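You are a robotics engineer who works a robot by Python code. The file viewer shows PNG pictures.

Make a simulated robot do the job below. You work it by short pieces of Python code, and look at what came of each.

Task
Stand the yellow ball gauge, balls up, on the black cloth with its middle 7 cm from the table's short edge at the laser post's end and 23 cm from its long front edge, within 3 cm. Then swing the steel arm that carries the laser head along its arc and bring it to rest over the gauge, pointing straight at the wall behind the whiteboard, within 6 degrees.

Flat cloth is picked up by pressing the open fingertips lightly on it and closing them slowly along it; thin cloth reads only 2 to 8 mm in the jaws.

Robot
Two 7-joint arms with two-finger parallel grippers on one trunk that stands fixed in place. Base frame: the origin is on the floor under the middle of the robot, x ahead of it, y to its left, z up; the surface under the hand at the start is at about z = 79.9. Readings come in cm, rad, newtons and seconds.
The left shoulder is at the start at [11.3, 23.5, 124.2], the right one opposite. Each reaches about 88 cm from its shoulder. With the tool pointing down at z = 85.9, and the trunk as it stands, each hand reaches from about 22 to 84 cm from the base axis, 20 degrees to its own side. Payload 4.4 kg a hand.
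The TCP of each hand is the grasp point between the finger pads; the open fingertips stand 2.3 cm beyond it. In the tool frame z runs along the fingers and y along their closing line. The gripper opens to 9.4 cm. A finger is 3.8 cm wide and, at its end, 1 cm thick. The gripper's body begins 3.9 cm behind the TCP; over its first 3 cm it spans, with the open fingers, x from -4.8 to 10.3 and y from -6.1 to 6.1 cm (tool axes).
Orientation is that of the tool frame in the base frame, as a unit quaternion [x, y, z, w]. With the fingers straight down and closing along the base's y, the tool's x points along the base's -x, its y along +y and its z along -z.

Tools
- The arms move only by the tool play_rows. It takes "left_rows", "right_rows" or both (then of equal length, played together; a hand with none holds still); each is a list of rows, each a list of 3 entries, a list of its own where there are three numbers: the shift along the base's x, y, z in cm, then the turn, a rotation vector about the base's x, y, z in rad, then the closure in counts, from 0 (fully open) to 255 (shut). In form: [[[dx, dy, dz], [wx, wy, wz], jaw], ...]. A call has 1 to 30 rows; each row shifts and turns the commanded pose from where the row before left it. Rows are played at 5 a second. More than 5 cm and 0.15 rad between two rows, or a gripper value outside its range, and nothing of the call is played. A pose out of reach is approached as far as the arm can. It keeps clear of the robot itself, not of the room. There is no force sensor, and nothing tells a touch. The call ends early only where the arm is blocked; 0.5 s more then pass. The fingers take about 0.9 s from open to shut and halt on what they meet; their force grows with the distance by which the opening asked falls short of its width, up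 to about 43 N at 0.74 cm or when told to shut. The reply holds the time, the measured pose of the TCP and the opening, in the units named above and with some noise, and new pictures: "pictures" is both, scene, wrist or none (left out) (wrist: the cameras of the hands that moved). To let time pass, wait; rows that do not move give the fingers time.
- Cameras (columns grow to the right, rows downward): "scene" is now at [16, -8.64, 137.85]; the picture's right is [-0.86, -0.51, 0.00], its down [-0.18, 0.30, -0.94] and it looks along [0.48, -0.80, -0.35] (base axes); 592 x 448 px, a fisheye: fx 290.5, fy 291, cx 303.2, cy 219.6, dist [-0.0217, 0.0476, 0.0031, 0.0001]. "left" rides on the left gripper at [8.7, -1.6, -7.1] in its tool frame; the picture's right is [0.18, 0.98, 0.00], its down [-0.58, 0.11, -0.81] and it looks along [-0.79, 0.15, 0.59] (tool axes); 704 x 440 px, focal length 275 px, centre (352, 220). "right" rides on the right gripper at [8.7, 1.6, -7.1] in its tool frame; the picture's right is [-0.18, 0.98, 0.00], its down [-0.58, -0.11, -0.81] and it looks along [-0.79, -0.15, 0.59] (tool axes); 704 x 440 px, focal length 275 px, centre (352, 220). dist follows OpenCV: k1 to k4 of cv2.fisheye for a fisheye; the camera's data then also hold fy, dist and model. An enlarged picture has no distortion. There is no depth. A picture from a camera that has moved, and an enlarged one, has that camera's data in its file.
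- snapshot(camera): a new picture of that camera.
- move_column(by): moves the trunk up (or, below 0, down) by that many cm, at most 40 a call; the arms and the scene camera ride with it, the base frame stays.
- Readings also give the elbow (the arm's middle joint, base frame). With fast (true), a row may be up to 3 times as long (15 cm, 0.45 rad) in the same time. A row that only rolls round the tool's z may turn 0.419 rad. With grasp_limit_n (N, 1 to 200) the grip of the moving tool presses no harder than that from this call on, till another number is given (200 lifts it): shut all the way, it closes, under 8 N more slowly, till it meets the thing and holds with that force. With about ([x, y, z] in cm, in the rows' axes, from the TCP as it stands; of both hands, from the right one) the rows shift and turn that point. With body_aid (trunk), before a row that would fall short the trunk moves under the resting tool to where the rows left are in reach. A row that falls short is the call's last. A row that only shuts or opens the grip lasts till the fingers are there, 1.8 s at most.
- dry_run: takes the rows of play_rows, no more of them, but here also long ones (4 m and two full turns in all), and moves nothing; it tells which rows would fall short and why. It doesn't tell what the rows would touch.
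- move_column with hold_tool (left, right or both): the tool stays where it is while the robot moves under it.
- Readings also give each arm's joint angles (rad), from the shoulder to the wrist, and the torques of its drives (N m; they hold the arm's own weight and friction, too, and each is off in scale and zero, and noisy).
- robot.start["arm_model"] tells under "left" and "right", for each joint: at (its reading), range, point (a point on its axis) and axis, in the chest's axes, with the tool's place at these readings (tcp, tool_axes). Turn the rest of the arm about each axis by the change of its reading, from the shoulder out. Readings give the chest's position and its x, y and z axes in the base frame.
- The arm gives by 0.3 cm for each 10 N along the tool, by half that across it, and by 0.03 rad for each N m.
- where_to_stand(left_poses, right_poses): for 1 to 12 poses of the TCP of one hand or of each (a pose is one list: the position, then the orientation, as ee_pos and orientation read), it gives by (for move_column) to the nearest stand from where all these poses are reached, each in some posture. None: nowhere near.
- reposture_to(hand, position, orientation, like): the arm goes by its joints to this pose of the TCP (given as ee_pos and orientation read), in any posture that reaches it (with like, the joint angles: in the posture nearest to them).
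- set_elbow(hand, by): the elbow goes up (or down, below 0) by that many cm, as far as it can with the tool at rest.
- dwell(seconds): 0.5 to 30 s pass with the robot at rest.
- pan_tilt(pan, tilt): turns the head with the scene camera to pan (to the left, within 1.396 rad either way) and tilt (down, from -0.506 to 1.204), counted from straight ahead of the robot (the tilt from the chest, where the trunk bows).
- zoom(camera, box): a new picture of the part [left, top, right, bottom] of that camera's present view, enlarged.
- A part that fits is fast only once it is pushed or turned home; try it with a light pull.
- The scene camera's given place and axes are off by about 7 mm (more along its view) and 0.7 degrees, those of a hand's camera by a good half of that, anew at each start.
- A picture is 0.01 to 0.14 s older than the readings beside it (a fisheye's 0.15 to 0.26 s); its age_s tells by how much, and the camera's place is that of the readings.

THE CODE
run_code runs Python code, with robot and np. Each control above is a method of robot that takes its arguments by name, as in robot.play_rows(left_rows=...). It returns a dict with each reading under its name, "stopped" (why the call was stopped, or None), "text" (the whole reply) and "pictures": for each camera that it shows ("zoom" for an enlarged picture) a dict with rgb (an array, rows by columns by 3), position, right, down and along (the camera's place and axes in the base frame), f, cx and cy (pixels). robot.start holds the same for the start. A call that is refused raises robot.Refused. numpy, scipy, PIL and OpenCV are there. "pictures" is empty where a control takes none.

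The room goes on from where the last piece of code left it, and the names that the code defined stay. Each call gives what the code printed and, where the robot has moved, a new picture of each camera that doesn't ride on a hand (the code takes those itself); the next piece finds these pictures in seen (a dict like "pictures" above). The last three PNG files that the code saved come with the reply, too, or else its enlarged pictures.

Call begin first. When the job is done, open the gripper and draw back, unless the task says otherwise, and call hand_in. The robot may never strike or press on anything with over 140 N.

Request:
begin()

```text
The code runs in /workdir/runs/start0.
clock: 0.0
left_ee_pos: [38.53, -4.83, 140.41]
left_orientation: [0.001, 1.0, 0.0, 0.0]
left_gripper_width: 9.42
left_joint angles: [2.103, 0.592, -0.812, 1.751, -0.998, 1.983, -1.286]
left_joint torques: [19.56, 7.4, 9.5, -3.92, 0.07, 0.09, 0.04]
left_elbow: [44.62, 25.72, 141.44]
right_ee_pos: [35.2, -44.05, 135.49]
right_orientation: [0.0, 1.0, 0.0, -0.001]
right_gripper_width: 9.41
right_joint angles: [1.173, 2.215, -0.504, 2.044, -0.848, 1.84, -2.691]
right_joint torques: [4.49, 9.63, 7.15, -5.15, 0.06, 0.03, 0.02]
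right_elbow: [4.96, -55.97, 140.7]
trunk travel left (down, up): [-22.5, 16.3]
chest position: [6.98, -0.03, 121.63]
chest axes: [[0.9881, 0.0002, -0.1536], [-0.0002, 1.0, 0.0], [0.1536, 0.0, 0.9881]]
head pan, tilt: [-1.03, 0.354]
at 0 s; pictures: scene
```

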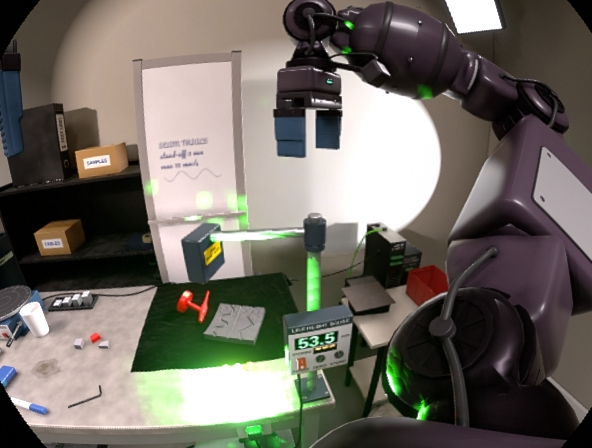

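```python
from PIL import Image
print(robot.start.keys())
print(robot.start['text'])
print(robot.start['arm_model'])
def save(p,name,scale=1):
    im=Image.fromarray(p['rgb'])
    if scale!=1: im=im.resize((int(im.width*scale),int(im.height*scale)),Image.LANCZOS)
    im.save(name)
def info(p): print({k:v for k,v in p.items() if k!='rgb'})
p=robot.start['pictures']['scene']; info(p); save(p,'s0.png',2)
for c in ['left','right']:
    r=robot.snapshot(camera=c); p=r['pictures'][c]; info(p); save(p,c+'0.png',1.5)
```

```text
dict_keys(['stopped', 'text', 'clock', 'left_ee_pos', 'left_orientation', 'left_gripper_width', 'left_joint angles', 'left_joint torques', 'left_elbow', 'right_ee_pos', 'right_orientation', 'right_gripper_width', 'right_joint angles', 'right_joint torques', 'right_elbow', 'trunk travel left (down, up)', 'chest position', 'chest axes', 'head pan, tilt', 'pictures', 'arm_model'])
clock: 0.0
left_ee_pos: [38.53, -4.83, 140.41]
left_orientation: [0.001, 1.0, 0.0, 0.0]
left_gripper_width: 9.42
left_joint angles: [2.103, 0.592, -0.812, 1.751, -0.998, 1.983, -1.286]
left_joint torques: [19.56, 7.4, 9.5, -3.92, 0.07, 0.09, 0.04]
left_elbow: [44.62, 25.72, 141.44]
right_ee_pos: [35.2, -44.05, 135.49]
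right_orientation: [0.0, 1.0, 0.0, -0.001]
right_gripper_width: 9.41
right_joint angles: [1.173, 2.215, -0.504, 2.044, -0.848, 1.84, -2.691]
right_joint torques: [4.49, 9.63, 7.15, -5.15, 0.06, 0.03, 0.02]
right_elbow: [4.96, -55.97, 140.7]
trunk travel left (down, up): [-22.5, 16.3]
chest position: [6.98, -0.03, 121.63]
chest axes: [[0.9881, 0.0002, -0.1536], [-0.0002, 1.0, 0.0], [0.1536, 0.0, 0.9881]]
head pan, tilt: [-1.03, 0.354]
{'left': {'at': [2.10347, 0.59114, -0.81105, 1.75144, -0.9985, 1.98287, -1.28561], 'range': [[-1.15192, 2.96706], [-0.40143, 2.56563], [-2.56563, 2.56563], [0.03491, 2.51327], [-2.86234, 2.86234], [-2.00713, 2.00713], [-3.00197, 3.00197]], 'point': [[2.0, 17.08, 0.0], [3.88, 23.5, 3.15], [13.15, 24.97, 9.32], [34.24, 25.63, 25.19], [33.22, 15.82, 31.11], [25.8, -4.85, 39.48], [26.64, -4.85, 34.04]], 'axis': [[0.0, -0.9553, -0.2955], [-0.5078, -0.2546, 0.823], [-0.8252, -0.1305, -0.5495], [0.5385, -0.4754, -0.6957], [0.3159, 0.8794, -0.3563], [0.9483, -0.2809, 0.1475], [-0.1536, 0.0002, 0.9881]], 'slides': [False, False, False, False, False, False, False], 'tcp': [28.29, -4.85, 23.47], 'tool_axes': [[-0.9881, -0.0004, -0.1536], [-0.0004, 1.0, -0.0002], [0.1536, -0.0002, -0.9881]]}, 'right': {'at': [1.17216, 2.21535, -0.50423, 2.04465, -0.8484, 1.83923, -2.69165], 'range': [[-1.15192, 2.96706], [-0.40143, 2.56563], [-2.56563, 2.56563], [0.03491, 2.51327], [-2.86234, 2.86234], [-2.00713, 2.00713], [-3.00197, 3.00197]], 'point': [[2.0, -17.08, 0.0], [4.01, -24.08, 1.28], [0.52, -33.75, 5.81], [-5.23, -56.2, 18.44], [4.02, -53.94, 24.88], [23.23, -44.08, 34.16], [24.07, -44.08, 28.73]], 'axis': [[0.0, -0.9553, 0.2955], [-0.3882, -0.2723, -0.8804], [-0.3112, -0.8605, 0.4034], [-0.572, 0.5086, 0.6436], [0.8174, 0.4197, 0.3947], [-0.4302, 0.9003, -0.0664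], [0.1527, 0.0001, -0.9883]], 'slides': [False, False, False, False, False, False, False], 'tcp': [25.71, -44.08, 18.15], 'tool_axes': [[-0.9883, -0.0004, -0.1527], [-0.0004, 1.0, 0.0], [0.1527, 0.0001, -0.9883]]}}
{'position': array([ 16.  ,  -8.64, 137.85]), 'right': array([-0.8573, -0.5148,  0.    ]), 'down': array([-0.1782,  0.2968, -0.9381]), 'along': array([ 0.4829, -0.8043, -0.3462]), 'f': 290.5, 'cx': 303.2, 'cy': 219.6, 'fy': 291.0, 'dist': array([-0.0217,  0.0476,  0.0031,  0.0001]), 'model': 'fisheye', 'age_s': 0.18}
{'position': array([ 29.89,  -6.37, 147.52]), 'right': array([-1.855e-01,  9.827e-01,  7.000e-04]), 'down': array([0.5822, 0.1093, 0.8056]), 'along': array([ 0.7915,  0.1498, -0.5924]), 'f': 275.4, 'cx': 352.0, 'cy': 220.0, 'age_s': 0.045}
{'position': array([ 26.59, -42.52, 142.76]), 'right': array([1.822e-01, 9.833e-01, 2.000e-04]), 'down': array([ 0.5813, -0.1079,  0.8066]), 'along': array([ 0.7931, -0.1468, -0.5912]), 'f': 275.4, 'cx': 352.0, 'cy': 220.0, 'age_s': 0.023}
at 0 s; pictures: s0.png, left0.png, right0.png
```

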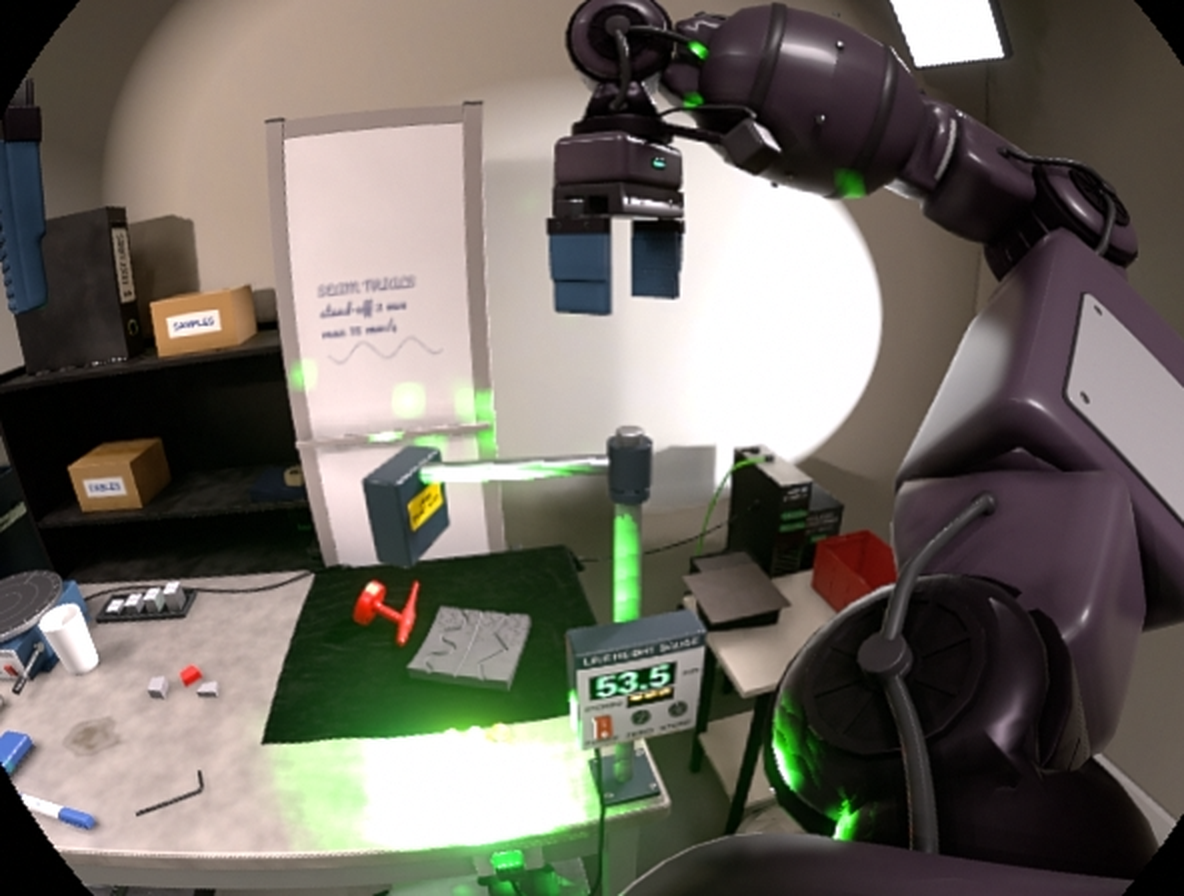

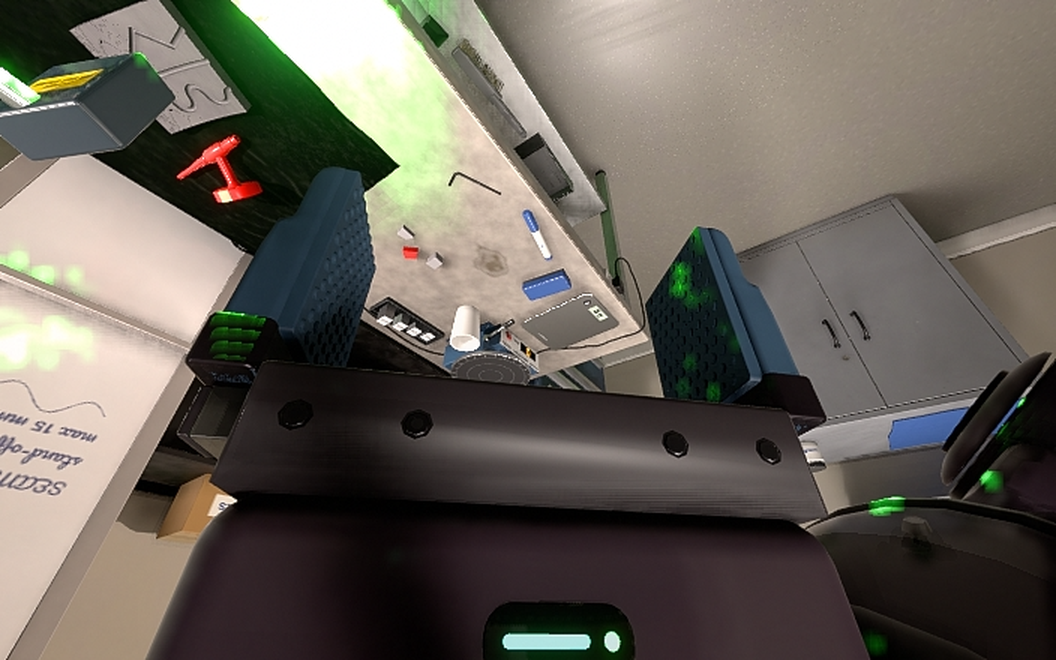

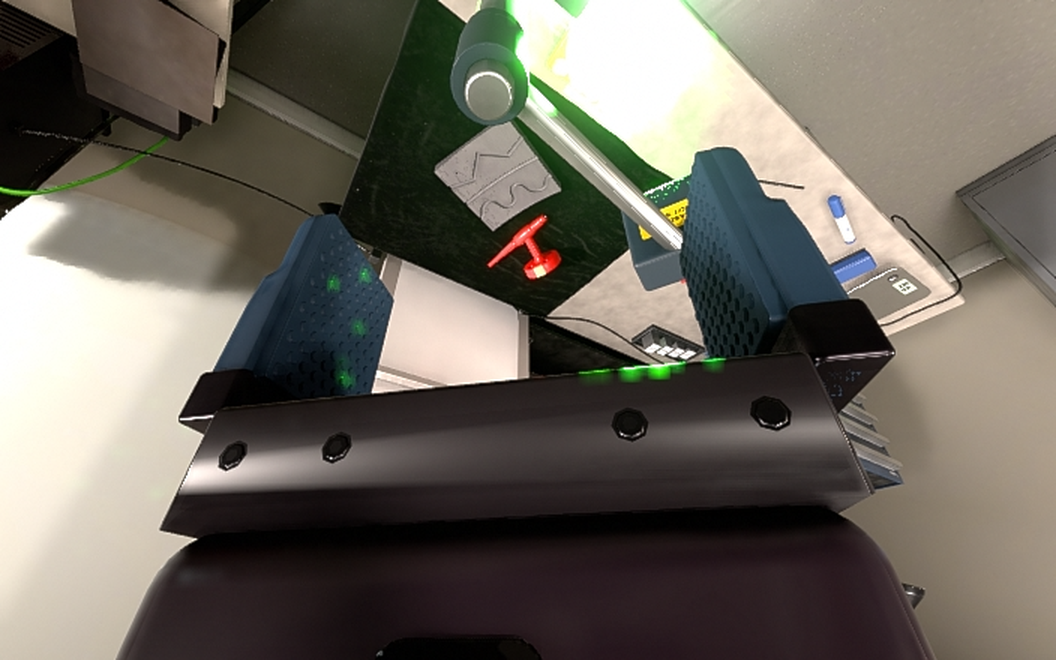

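```python
r=robot.zoom(camera='scene',box=[180,320,330,440]); p=r['pictures']['zoom']; info(p); save(p,'z1.png'); print(p['rgb'].shape)
r=robot.zoom(camera='right',box=[280,0,480,125]); p=r['pictures']['zoom']; info(p); save(p,'z2.png')
r=robot.zoom(camera='scene',box=[160,190,380,360]); p=r['pictures']['zoom']; info(p); save(p,'z3.png')
```

```text
{'position': array([ 16.  ,  -8.64, 137.85]), 'right': array([-0.8573, -0.5148,  0.    ]), 'down': array([-0.1782,  0.2968, -0.9381]), 'along': array([ 0.4829, -0.8043, -0.3462]), 'f': 870.1, 'cx': 491.9, 'cy': -300.6, 'age_s': 0.18}
(592, 592, 3)
{'position': array([ 26.59, -42.52, 142.76]), 'right': array([1.822e-01, 9.833e-01, 2.000e-04]), 'down': array([ 0.5813, -0.1079,  0.8066]), 'along': array([ 0.7931, -0.1468, -0.5912]), 'f': 969.4, 'cx': 253.4, 'cy': 774.4, 'age_s': 0.023}
{'position': array([ 16.  ,  -8.64, 137.85]), 'right': array([-0.8573, -0.5148,  0.    ]), 'down': array([-0.1782,  0.2968, -0.9381]), 'along': array([ 0.4829, -0.8043, -0.3462]), 'f': 669.6, 'cx': 394.1, 'cy': 140.3, 'age_s': 0.18}
at 0 s; pictures: z1.png, z2.png, z3.png
```

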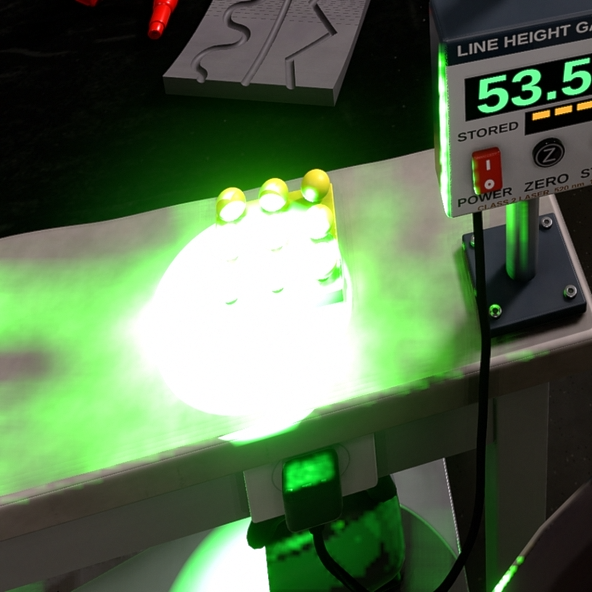

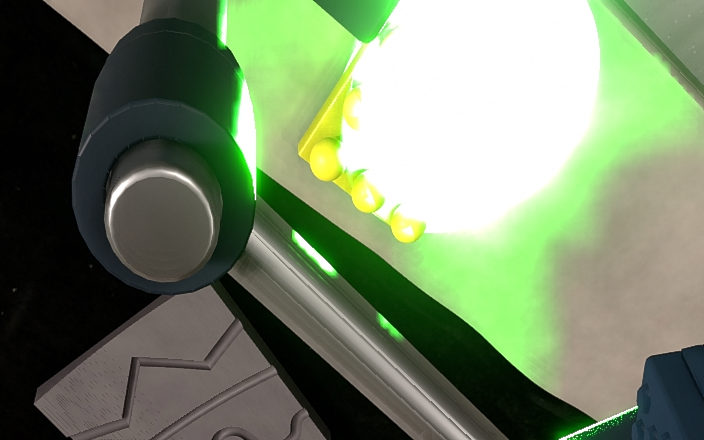

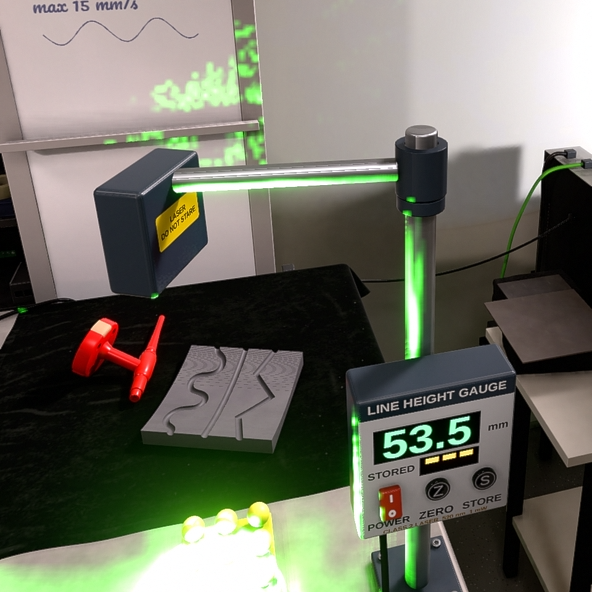

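```python
import cv2
from scipy.spatial.transform import Rotation as Rot
np.set_printoptions(precision=3,suppress=True)
def ray(p,u,v):
    if p.get('model')=='fisheye':
        K=np.array([[p['f'],0,p['cx']],[0,p['fy'],p['cy']],[0,0,1.]])
        x,y=cv2.fisheye.undistortPoints(np.array([[[u,v]]],float),K,np.array(p['dist'],float))[0,0]
    else:
        x,y=(u-p['cx'])/p['f'],(v-p['cy'])/p['f']
    d=x*np.array(p['right'])+y*np.array(p['down'])+np.array(p['along'])
    return np.array(p['position'],float),d/np.linalg.norm(d)
def onz(p,u,v,z=79.9):
    o,d=ray(p,u,v); return o+d*(z-o[2])/d[2]
def proj(p,X):
    X=np.array(X,float)-np.array(p['position']); c=np.array([X@p['right'],X@p['down'],X@p['along']])
    if p.get('model')=='fisheye':
        r=np.hypot(c[0],c[1]); th=np.arctan2(r,c[2]); k=p['dist']
        td=th*(1+k[0]*th**2+k[1]*th**4+k[2]*th**6+k[3]*th**8)
        return np.array([p['cx']+p['f']*td*c[0]/r,p['cy']+p['fy']*td*c[1]/r])
    return np.array([p['cx']+p['f']*c[0]/c[2],p['cy']+p['f']*c[1]/c[2]])
def tri(*obs):
    A=np.zeros((3,3));b=np.zeros(3);L=[]
    for p,u,v in obs:
        o,d=ray(p,u,v);M=np.eye(3)-np.outer(d,d);A+=M;b+=M@o;L.append((o,M))
    X=np.linalg.solve(A,b)
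    return X,[round(float(np.linalg.norm(M@(X-o))),2) for o,M in L]
def zoom(cam,box,name=None):
    p=robot.zoom(camera=cam,box=box)['pictures']['zoom']
    if name: save(p,name)
    return p
S0=robot.start['pictures']['scene']
Z1=zoom('scene',[180,320,330,440]); Z2=zoom('right',[280,0,480,125]); Z3=zoom('scene',[160,190,380,360])
R0=robot.snapshot(camera='right')['pictures']['right']; L0=robot.snapshot(camera='left')['pictures']['left']
for n,uv in dict(clothFL=(132,371),cornerFR=(335,402),clothBR=(283,273),clothBL=(158,286),edge1=(100,426),edge2=(200,421),edge3=(280,412)).items():
    print(n,onz(S0,*uv))
print('balls',tri((Z1,316,185),(Z2,327,159)),tri((Z1,273,193),(Z2,367,193)),tri((Z1,231,204),(Z2,407,224)))
print('post top',tri((Z3,421,131),(Z2,162,226)))
r=robot.pan_tilt(pan=-0.85,tilt=0.75); S1=r['pictures']['scene']; info(S1); save(S1,'s1.png',2)
```

```text
clothFL [ 76.432 -22.234  79.9  ]
cornerFR [ 29.733 -45.425  79.9  ]
clothBR [ 72.777 -87.964  79.9  ]
clothBL [106.706 -52.308  79.9  ]
edge1 [67.567 -7.092 79.9  ]
edge2 [ 51.433 -24.403  79.9  ]
edge3 [ 38.83  -36.825  79.9  ]
balls (array([ 50.835, -42.576,  82.728]), [0.41, 0.41]) (array([ 53.068, -40.514,  82.659]), [0.42, 0.42]) (array([ 55.17 , -38.363,  82.545]), [0.33, 0.33])
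post top (array([ 35.624, -45.757, 122.843]), [0.53, 0.53])
{'position': array([ 16.69,  -6.68, 134.05]), 'right': array([-0.751, -0.661,  0.   ]), 'down': array([-0.45 ,  0.511, -0.732]), 'along': array([ 0.484, -0.55 , -0.681]), 'f': 290.5, 'cx': 303.2, 'cy': 219.6, 'fy': 291.0, 'dist': array([-0.022,  0.048,  0.003,  0.   ]), 'model': 'fisheye', 'age_s': 0.179}
at 1 s; pictures: scene, s1.png
```

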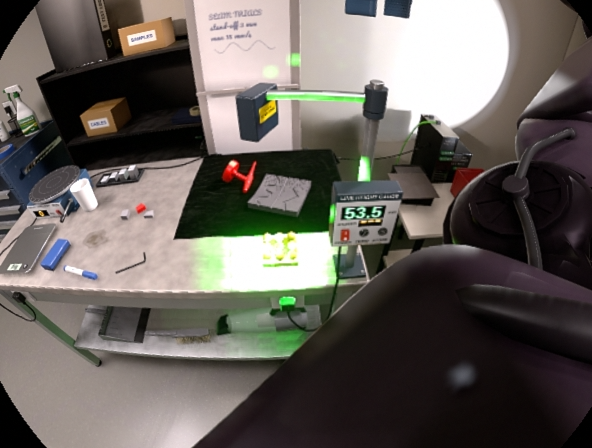

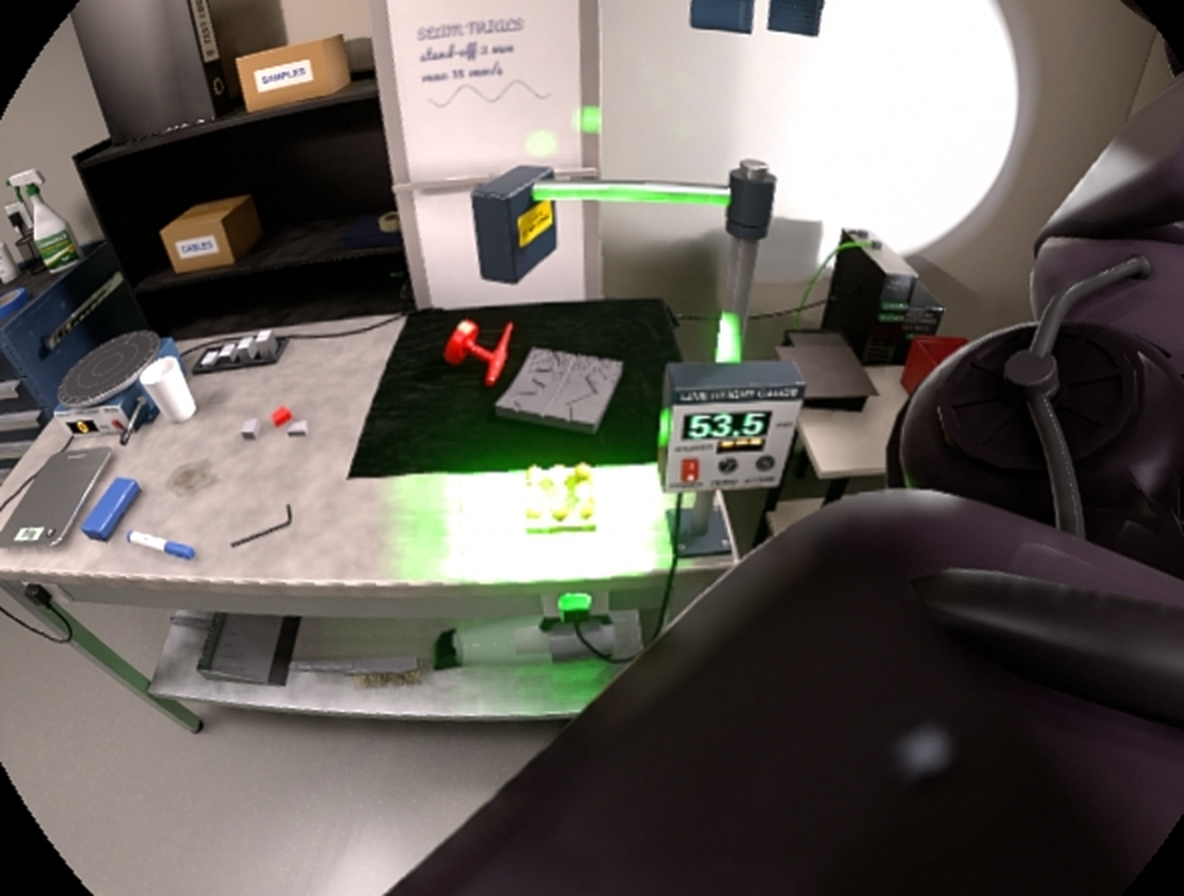

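```python
Z4=zoom('scene',[245,215,320,290],'z4.png')
Z5=zoom('scene',[290,170,410,300],'z5.png')
Z6=zoom('scene',[170,110,370,310],'z6.png')
for z in (Z4,Z5,Z6): info(z)
```

```text
{'position': array([ 16.69,  -6.68, 134.05]), 'right': array([-0.751, -0.661,  0.   ]), 'down': array([-0.45 ,  0.511, -0.732]), 'along': array([ 0.484, -0.55 , -0.681]), 'f': 2208.4, 'cx': 460.1, 'cy': 36.8, 'age_s': 0.179}
{'position': array([ 16.69,  -6.68, 134.05]), 'right': array([-0.751, -0.661,  0.   ]), 'down': array([-0.45 ,  0.511, -0.732]), 'along': array([ 0.484, -0.55 , -0.681]), 'f': 1234.9, 'cx': 79.5, 'cy': 223.2, 'age_s': 0.179}
{'position': array([ 16.69,  -6.68, 134.05]), 'right': array([-0.751, -0.661,  0.   ]), 'down': array([-0.45 ,  0.511, -0.732]), 'along': array([ 0.484, -0.55 , -0.681]), 'f': 762.4, 'cx': 400.9, 'cy': 326.8, 'age_s': 0.179}
at 1 s; pictures: z4.png, z5.png, z6.png
```

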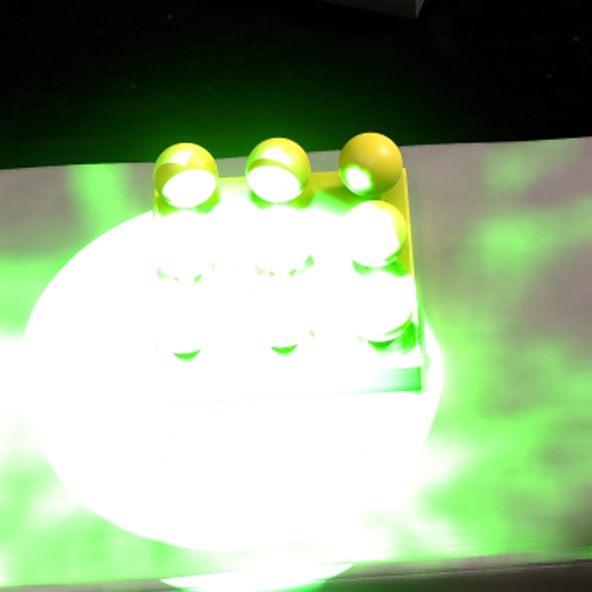

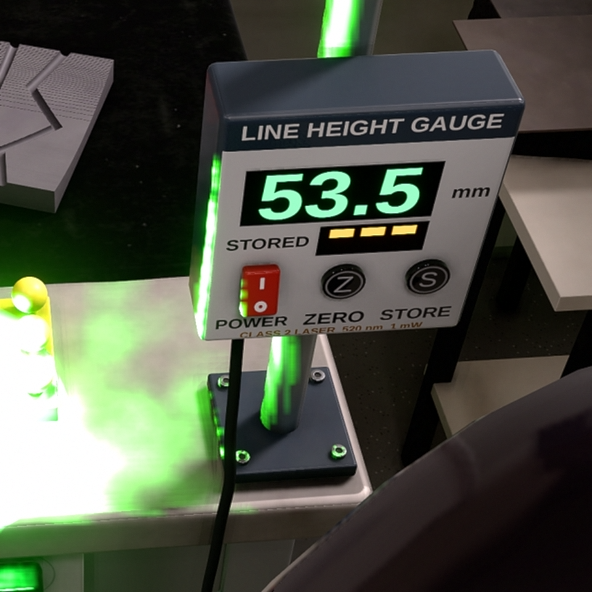

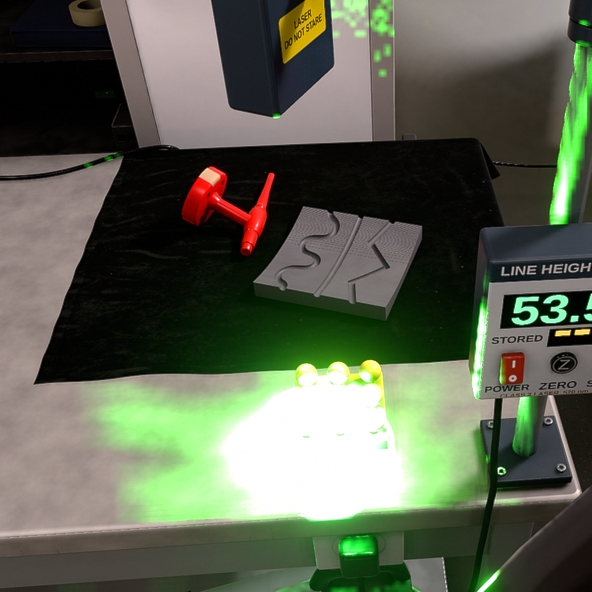

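```python
print('corner Z5',onz(Z5,373,492),'short edge',onz(Z5,326,340),onz(Z5,243,50), 'front',onz(Z5,20,535),onz(Z5,300,512))
print('Z6 front',onz(Z6,10,535),onz(Z6,250,518),onz(Z6,570,498),'short',onz(Z6,580,490),onz(Z6,505,225),onz(Z6,478,140))
print('cloth',onz(Z6,35,383),onz(Z6,470,360),onz(Z6,125,152))
print('plate',onz(Z6,254,296),onz(Z6,385,321))
print('gauge balls',[onz(Z4,*uv,82.6) for uv in [(186,174),(278,169),(371,164),(375,232),(382,308)]], onz(Z4,421,391))
print('postbase',onz(Z5,282,420,81))
def ortho(p,x0,x1,y0,y1,z=79.9,s=8,O=np.zeros(2),U=np.array([1,0.]),V=np.array([0,1.])):
    a=np.arange(x0,x1,1/s); b=np.arange(y1,y0,-1/s)
    A,B=np.meshgrid(a,b)
    P=np.stack([O[0]+A*U[0]+B*V[0],O[1]+A*U[1]+B*V[1],np.full_like(A,z)],-1)-np.array(p['position'])
    c=np.stack([P@p['right'],P@p['down'],P@p['along']],-1)
    if p.get('model')=='fisheye':
        r=np.hypot(c[...,0],c[...,1]); th=np.arctan2(r,c[...,2]); k=p['dist']
        td=th*(1+k[0]*th**2+k[1]*th**4+k[2]*th**6+k[3]*th**8)
        mu=p['cx']+p['f']*td*c[...,0]/r; mv=p['cy']+p['fy']*td*c[...,1]/r
    else:
        mu=p['cx']+p['f']*c[...,0]/c[...,2]; mv=p['cy']+p['f']*c[...,1]/c[...,2]
        mu[c[...,2]<=0]=-10
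    im=cv2.remap(p['rgb'],mu.astype(np.float32),mv.astype(np.float32),cv2.INTER_LINEAR)
    im=im.copy()
    for g in range(int(np.ceil(x0/10))*10,int(x1),10):
        X=int((g-x0)*s); cv2.line(im,(X,0),(X,im.shape[0]),(0,160,255),1); cv2.putText(im,str(g),(X+2,12),0,0.45,(255,0,255),1)
    for g in range(int(np.ceil(y0/10))*10,int(y1),10):
        Y=int((y1-g)*s); cv2.line(im,(0,Y),(im.shape[1],Y),(0,160,255),1); cv2.putText(im,str(g),(2,Y-2),0,0.45,(255,0,255),1)
    return im
Image.fromarray(ortho(Z6,15,115,-100,0)).save('o1.png')
Image.fromarray(ortho(R0,15,115,-100,0)).save('o2.png')
```

```text
corner Z5 [ 30.059 -45.057  79.9  ] short edge [ 37.725 -52.395  79.9  ] [ 58.601 -73.077  79.9  ] front [ 42.107 -31.004  79.9  ] [ 32.23  -41.516  79.9  ]
Z6 front [ 62.539 -11.076  79.9  ] [ 49.232 -24.898  79.9  ] [ 30.545 -43.931  79.9  ] short [ 30.34 -45.18  79.9 ] [ 57.677 -72.451  79.9  ] [ 72.637 -86.788  79.9  ]
cloth [ 76.443 -21.055  79.9  ] [ 46.787 -51.305  79.9  ] [107.323 -51.852  79.9  ]
plate [ 70.45  -43.524  79.9  ] [ 57.012 -49.972  79.9  ]
gauge balls [array([ 55.577, -37.565,  82.6  ]), array([ 53.518, -39.672,  82.6  ]), array([ 51.426, -41.809,  82.6  ]), array([ 49.326, -39.743,  82.6  ]), array([ 47.067, -37.628,  82.6  ])] [ 45.513 -37.617  79.9  ]
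postbase [ 35.913 -45.035  81.   ]
at 1 s; pictures: o1.png, o2.png
```

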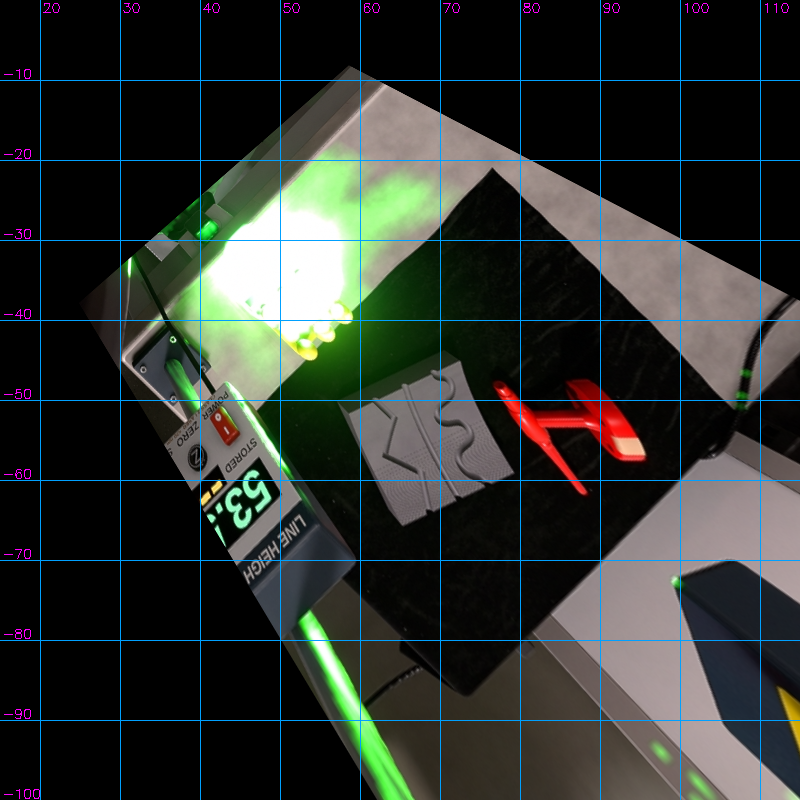

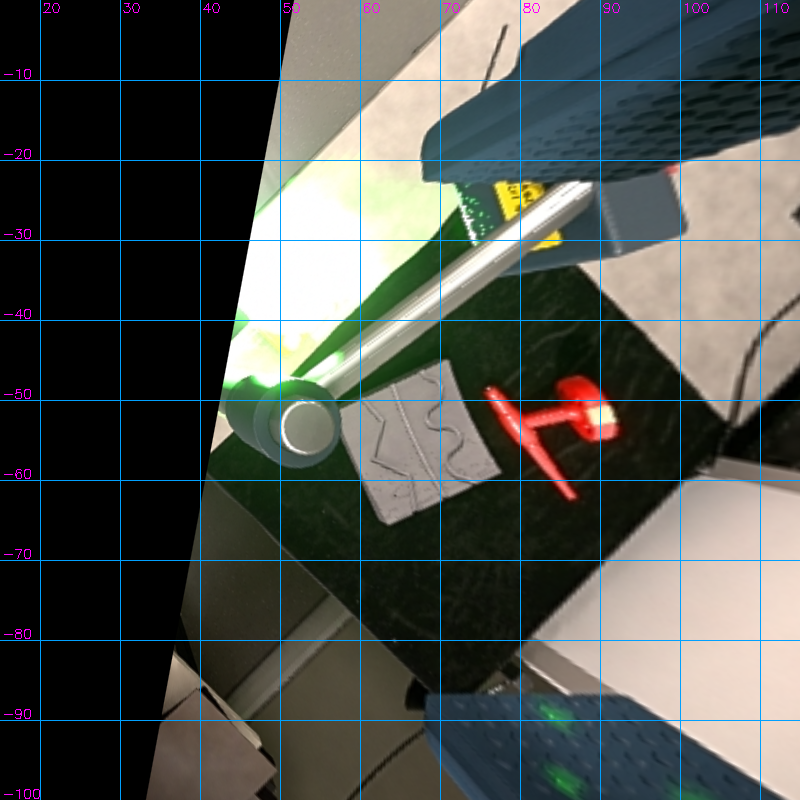

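```python
Z7=zoom('scene',[225,60,405,240],'z7.png')
Z8=zoom('left',[0,0,200,160],'z8.png')
Z9=zoom('right',[290,0,510,220],'z9.png')
for z in (Z7,Z8,Z9): info(z); print(z['rgb'].shape)
```

```text
{'position': array([ 16.69,  -6.68, 134.05]), 'right': array([-0.751, -0.661,  0.   ]), 'down': array([-0.45 ,  0.511, -0.732]), 'along': array([ 0.484, -0.55 , -0.681]), 'f': 823.0, 'cx': 254.2, 'cy': 529.8, 'age_s': 0.179}
(592, 592, 3)
{'position': array([ 29.89,  -6.38, 147.52]), 'right': array([-0.185,  0.983,  0.001]), 'down': array([0.582, 0.109, 0.806]), 'along': array([ 0.792,  0.15 , -0.592]), 'f': 757.3, 'cx': 968.0, 'cy': 605.0, 'age_s': 0.044}
(440, 704, 3)
{'position': array([ 26.58, -42.53, 142.76]), 'right': array([0.182, 0.983, 0.   ]), 'down': array([ 0.581, -0.108,  0.807]), 'along': array([ 0.793, -0.147, -0.591]), 'f': 550.8, 'cx': 256.0, 'cy': 440.0, 'age_s': 0.021}
(440, 704, 3)
at 1 s; pictures: z7.png, z8.png, z9.png
```

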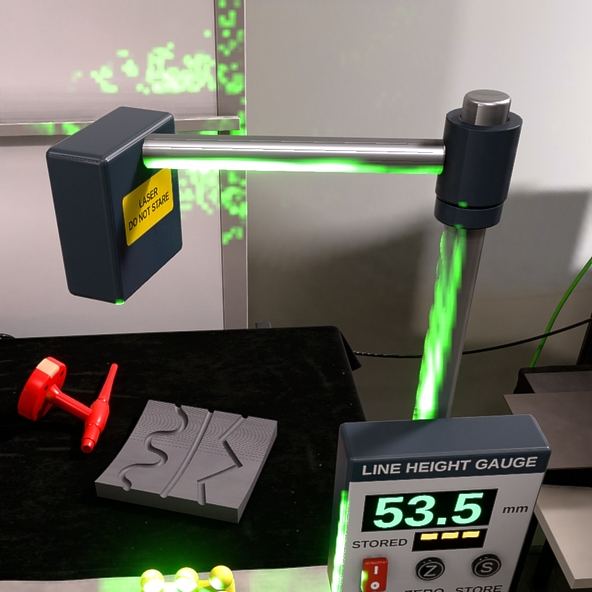

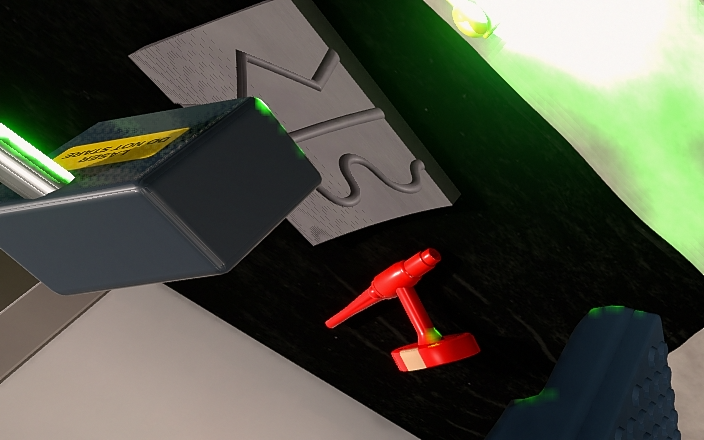

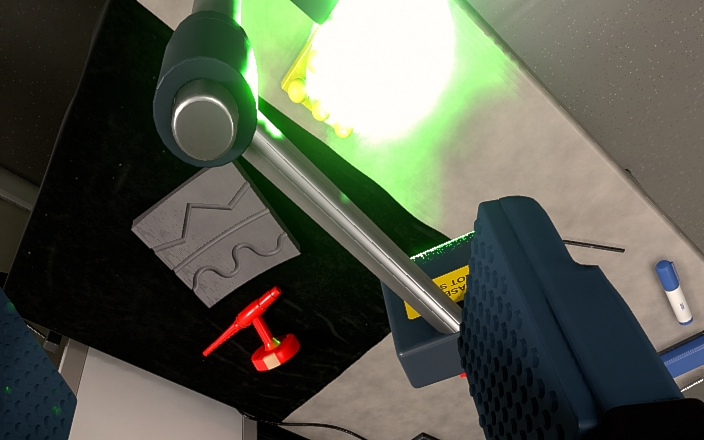

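```python
O=np.array([29.7,-45.0]); ang=np.radians(45.7); U=np.array([np.cos(ang),np.sin(ang)]); V=np.array([U[1],-U[0]])
def uv(X): X=np.array(X); return np.array([(X[:2]-O)@U,(X[:2]-O)@V,X[2]])
def xy(u,v,z): return np.array([*(O+u*U+v*V),z])
def T(n,*o):
    X,e=tri(*o); print(n,X,uv(X),e); return X
T('head top near-front',(Z7,107,158),(Z8,140,186))
T('head top far-front',(Z7,47,153),(Z8,226,272))
T('head bot near-front',(Z7,120,303),(Z8,257,98))
T('head bot far-front',(Z7,73,294),(Z8,321,178))
T('head top far-back',(Z7,120,107),(Z8,60,294))
T('head top near-back',(Z7,172,113),(Z9,414,387))
T('head bot near-back',(Z7,183,246),(Z9,382,279),(Z8,98,123))
T('post top',(Z7,487,96),(Z9,204,128))
T('post top',(Z7,487,96),(Z3,421,131),(Z9,204,128))
T('plate c',(Z7,95,481),(Z9,300,252),(Z8,455,203))
T('plate c',(Z7,149,400),(Z9,209,309),(Z8,314,245))
T('plate c',(Z7,277,420),(Z9,132,229),(Z8,129,56))
T('box TL back',(Z7,341,424),(Z3,347,369))
T('box TR front',(Z7,551,451),(Z3,517,371))
T('box BL front',(Z5,203,340),(Z3,364,540))
T('box BL front',(Z5,203,340),(Z2,364,42))
T('box BL front',(Z5,203,340),(Z3,364,540),(Z2,364,42))
```

```text
head top near-front [ 46.94  -31.212 121.189] [ 21.909   2.708 121.189] [0.11, 0.11]
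head top far-front [ 49.97  -30.261 121.012] [ 24.705   4.213 121.012] [0.18, 0.18]
head bot near-front [ 46.801 -30.947 114.329] [ 22.001   2.424 114.329] [0.2, 0.2]
head bot far-front [ 49.784 -30.258 114.034] [ 24.578   4.078 114.034] [0.13, 0.13]
head top far-back [ 51.859 -36.522 121.325] [ 21.544   9.938 121.325] [0.22, 0.22]
head top near-back [ 50.763 -38.219 121.351] [ 19.564  10.339 121.351] [0.74, 0.74]
head bot near-back [ 49.744 -38.54  113.706] [ 18.622   9.834 113.706] [0.34, 0.22, 0.42]
post top [ 35.839 -45.813 122.455] [  3.706   4.961 122.455] [0.6, 0.6]
post top [ 35.909 -45.744 122.687] [  3.804   4.964 122.687] [0.47, 0.37, 0.76]
plate c [ 70.395 -44.371  80.743] [28.872 28.686 80.743] [0.82, 0.46, 0.66]
plate c [ 77.217 -58.362  80.547] [23.624 43.34  80.547] [0.82, 0.46, 0.84]
plate c [ 63.17  -64.508  80.931] [ 9.414 37.579 80.931] [0.95, 0.53, 0.72]
box TL back [ 43.691 -46.803  99.69 ] [ 8.481 11.273 99.69 ] [0.07, 0.07]
box TR front [ 31.741 -55.988  98.063] [-6.439  9.135 98.063] [0.04, 0.04]
box BL front [ 40.493 -43.935  84.845] [ 8.3    6.98  84.845] [0.21, 0.21]
box BL front [ 41.132 -40.898  88.878] [10.92   5.317 88.878] [2.22, 2.22]
box BL front [ 40.241 -41.081  88.881] [10.167  4.807 88.881] [1.36, 1.74, 3.09]
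at 1 s; pictures: none, as the robot has not moved
```

```python
from scipy.optimize import least_squares
AM=robot.start['arm_model']
last=r
def chest(r): return np.array(r['chest position']),np.array(r['chest axes']).T
def fk(hand,q,ch):
    m=AM[hand]; R=np.eye(3); t=np.zeros(3); pts=[];axs=[];Rs=[]
    for i in range(7):
        p=R@np.array(m['point'][i])+t; a=R@np.array(m['axis'][i]); a/=np.linalg.norm(a)
        pts.append(p);axs.append(a)
        Ri=Rot.from_rotvec(a*(q[i]-m['at'][i])).as_matrix()
        R=Ri@R; t=Ri@(t-p)+p; Rs.append((R,t))
    tcp=R@np.array(m['tcp'])+t; Rt=R@np.array(m['tool_axes']).T
    c,C=ch
    return C@tcp+c, C@Rt, np.array([C@p+c for p in pts]), np.array([C@a for a in axs])
for h in ['left','right']:
    a=fk(h,r[h+'_joint angles'],chest(r)); print(a[0],r[h+'_ee_pos'],Rot.from_matrix(a[1]).as_quat()); print(a[2],r[h+'_elbow'])
for h in ['right']:
    a=fk(h,np.zeros(7),(np.zeros(3),np.eye(3))); print(a)
def quat(R): return Rot.from_matrix(R).as_quat().tolist()
Rd=Rot.from_quat([0,1,0,0]).as_matrix()
print(robot.where_to_stand(left_poses=[[51,-37.6,83,0,1,0,0]])['text'])
print(robot.where_to_stand(left_poses=[[51,-56,83,0,1,0,0]])['text'])
print(robot.where_to_stand(right_poses=[[51,-56,83,0,1,0,0],[51,-37.6,83,0,1,0,0]])['text'])
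```

```text
[ 38.585  -4.851 140.456] [38.53, -4.84, 140.41] [-0.001  1.     0.    -0.   ]
[[  8.956  17.05  121.323]
 [ 11.298  23.47  124.146]
 [ 21.405  24.951 128.816]
 [ 44.685  25.634 141.249]
 [ 44.606  15.822 147.252]
 [ 38.599  -4.862 156.658]
 [ 38.588  -4.858 151.154]] [44.62, 25.72, 141.44]
[ 35.167 -44.109 135.649] [35.2, -44.06, 135.49] [-0.  1.  0. -0.]
[[  8.956 -17.11  121.323]
 [ 11.14  -24.11  122.28 ]
 [  8.389 -33.782 127.288]
 [  4.649 -56.237 140.644]
 [ 14.772 -53.977 145.6  ]
 [ 35.169 -44.117 151.849]
 [ 35.167 -44.114 146.355]] [4.96, -55.97, 140.7]
(array([  2.   , -24.456, -88.186]), array([[-1.,  0., -0.],
       [ 0.,  1.,  0.],
       [ 0.,  0., -1.]]), array([[  2.   , -17.08 ,   0.   ],
       [  2.001, -24.474,   0.005],
       [  2.001, -24.466, -11.23 ],
       [  5.168, -24.464, -37.432],
       [  2.002, -24.465, -48.482],
       [  1.996, -24.458, -71.985],
       [  1.995, -24.457, -77.479]]), array([[ 0.   , -0.955,  0.296],
       [-1.   ,  0.   ,  0.   ],
       [-0.   ,  0.   , -1.   ],
       [-0.   , -1.   , -0.   ],
       [-0.   ,  0.   , -1.   ],
       [-0.   , -1.   , -0.   ],
       [-0.   ,  0.   , -1.   ]]))
by: None
by: None
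by: 0.0
at 1 s; pictures: scene
```

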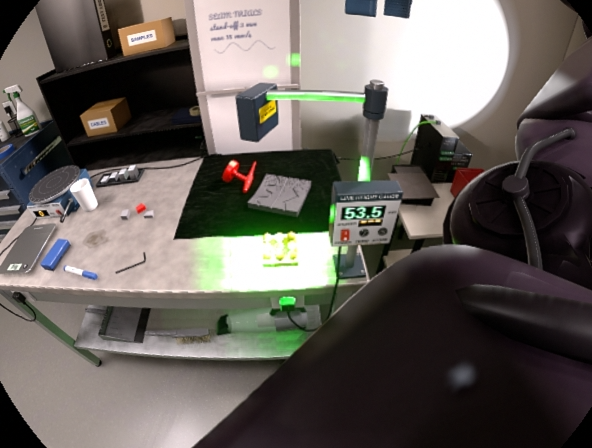

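```python
def pose(h,r=None):
    r=r or last
    return np.array(r[h+'_ee_pos']),Rot.from_quat(r[h+'_orientation']).as_matrix()
JAW={'left':0,'right':0}
def rows_to(h,P,R,step=2.5,rstep=0.1,jaw=None,start=None):
    p0,R0_=start or pose(h)
    d=np.array(P)-p0; w=Rot.from_matrix(R@R0_.T).as_rotvec()
    n=int(max(1,np.ceil(np.linalg.norm(d)/step),np.ceil(np.linalg.norm(w)/rstep)))
    j=JAW[h] if jaw is None else jaw
    return [[(d/n).tolist(),(w/n).tolist(),j] for _ in range(n)]
def show(r,h):
    p=np.array(r[h+'_ee_pos'])
    print('stopped',r['stopped'],'| pos',p,'uv',uv(p),'q',r[h+'_orientation'],'w',r[h+'_gripper_width'],'\n  joints',r[h+'_joint angles'],'elbow',r[h+'_elbow'],uv(r[h+'_elbow']),'chest',r['chest position'],'\n  tau',r[h+'_joint torques'])
def play(h,rows,**k):
    global last
    for i in range(0,len(rows),30):
        last=robot.play_rows(**{h+'_rows':rows[i:i+30]},**k)
        if last['stopped']: break
    JAW[h]=rows[-1][2]
    show(last,h); return last
def move(h,P,R,**k): return play(h,rows_to(h,P,R,**k))
def Rz(a): return Rot.from_euler('z',a,degrees=True).as_matrix()
def snap(c,name=None,scale=1.5):
    p=robot.snapshot(camera=c)['pictures'][c]
    if name: save(p,name,scale)
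    return p
rows=rows_to('left',[45,-5,130],Rz(-90)@Rd)
print(robot.dry_run(left_rows=rows)['text'])
play('left',rows)
L1=snap('left','l1.png',2); info(L1)
```

```text
every row is in reach
stopped None | pos [ 45.02  -4.98 129.88] uv [ 39.342 -16.986 129.88 ] q [0.706, 0.708, -0.001, -0.001] w 9.42 
  joints [1.96, 0.63, -1.0, 1.812, -1.173, 1.822, -3.009] elbow [46.54, 28.52, 136.52] [ 64.379 -39.295 136.52 ] chest [6.9, 0.05, 121.83] 
  tau [22.24, 8.14, 10.25, -2.03, 0.07, 0.12, 0.18]
{'position': array([ 43.33,   3.7 , 137.18]), 'right': array([ 0.983,  0.186, -0.003]), 'down': array([ 0.112, -0.582,  0.806]), 'along': array([ 0.148, -0.792, -0.592]), 'f': 275.4, 'cx': 352.0, 'cy': 220.0, 'age_s': 0.025}
at 5 s; pictures: scene, l1.png
```

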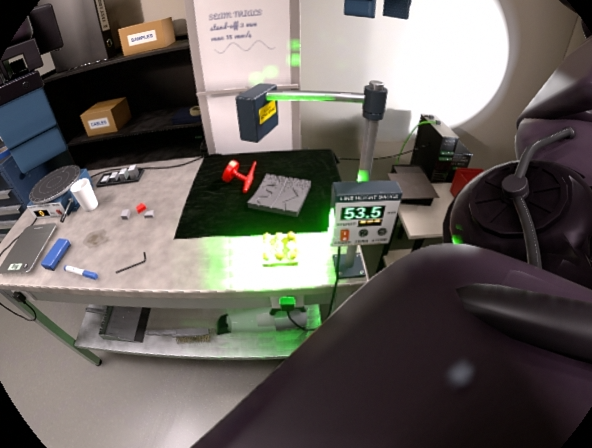

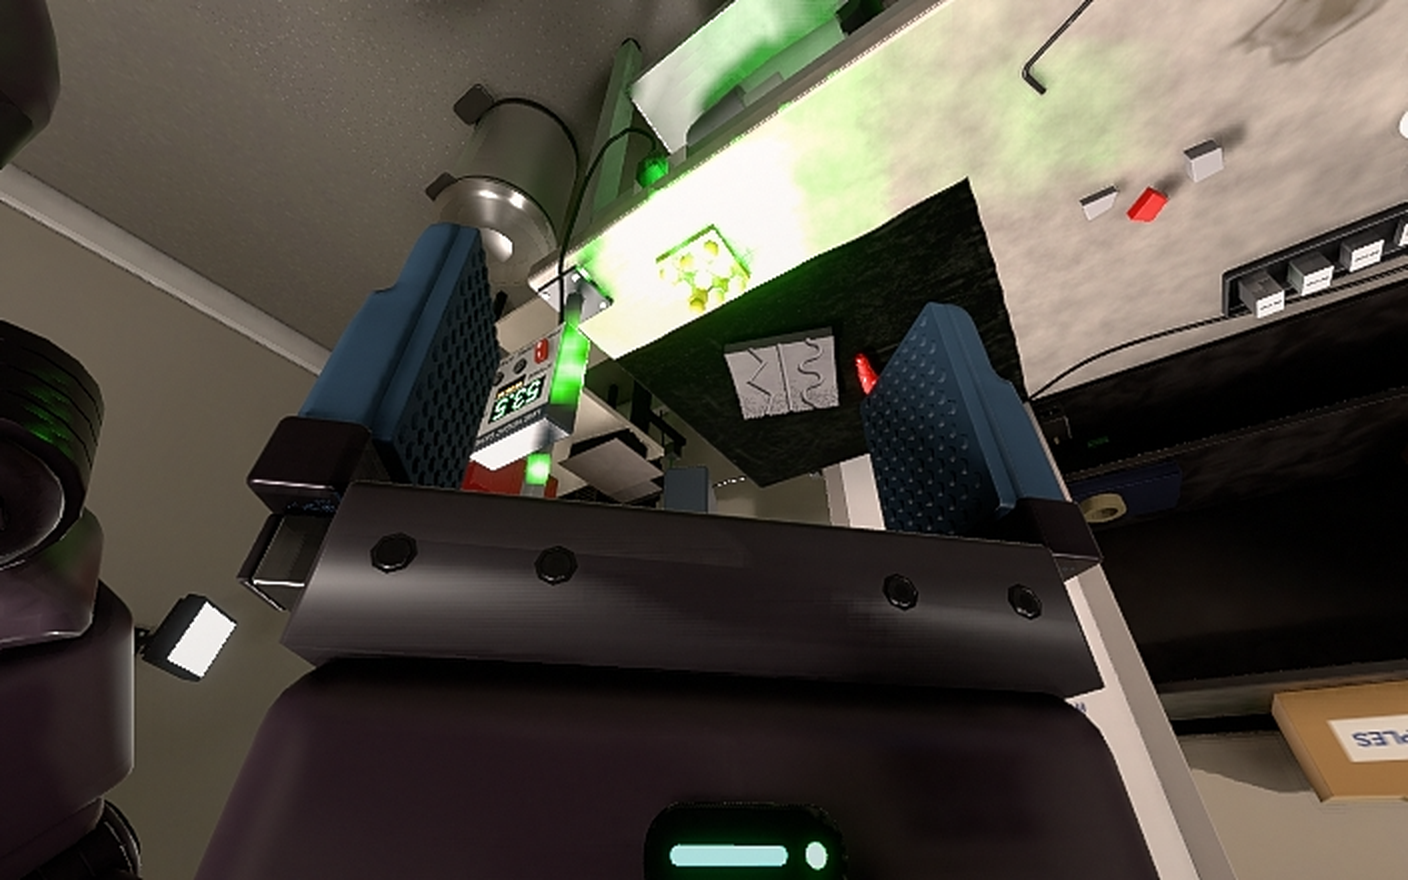

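```python
L1a=zoom('left',[250,90,410,250])
L1b=zoom('left',[340,70,540,260])
def Rx(a): return Rot.from_euler('x',a,degrees=True).as_matrix()
def Ry(a): return Rot.from_euler('y',a,degrees=True).as_matrix()
rows=rows_to('left',[56,-6,127],Rz(-8)@Rx(-28)@Rz(-90)@Rd)
print(robot.dry_run(left_rows=rows)['text'])
play('left',rows)
L2=snap('left','l2.png',2); info(L2)
save(L1a,'l1a.png'); save(L1b,'l1b.png')
```

```text
left hand would fall short: row 2, 3, 4, 5, 6 (row 2: joint 6, 7 at its end (1 is at the shoulder); short by 1.5 cm and 0.07 rad; another posture of the arm reaches the last pose; with body_aid the robot looks for a place from which the rows are in reach)
stopped None | pos [ 47.02  -5.19 129.45] uv [ 40.588 -15.408 129.45 ] q [0.714, 0.698, -0.04, 0.033] w 9.42 
  joints [1.735, 0.485, -0.709, 1.785, -1.377, 2.007, -3.012] elbow [48.75, 25.54, 127.29] [ 63.79  -35.632 127.29 ] chest [6.97, 0.05, 121.53] 
  tau [22.78, 6.78, 9.74, -0.54, 0.03, 0.11, 0.09]
{'position': array([ 45.71,   4.22, 135.7 ]), 'right': array([ 0.987,  0.16 , -0.027]), 'down': array([ 0.104, -0.498,  0.861]), 'along': array([ 0.124, -0.853, -0.508]), 'f': 275.4, 'cx': 352.0, 'cy': 220.0, 'age_s': 0.028}
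at 6 s; pictures: scene, l2.png, l1a.png, l1b.png
```

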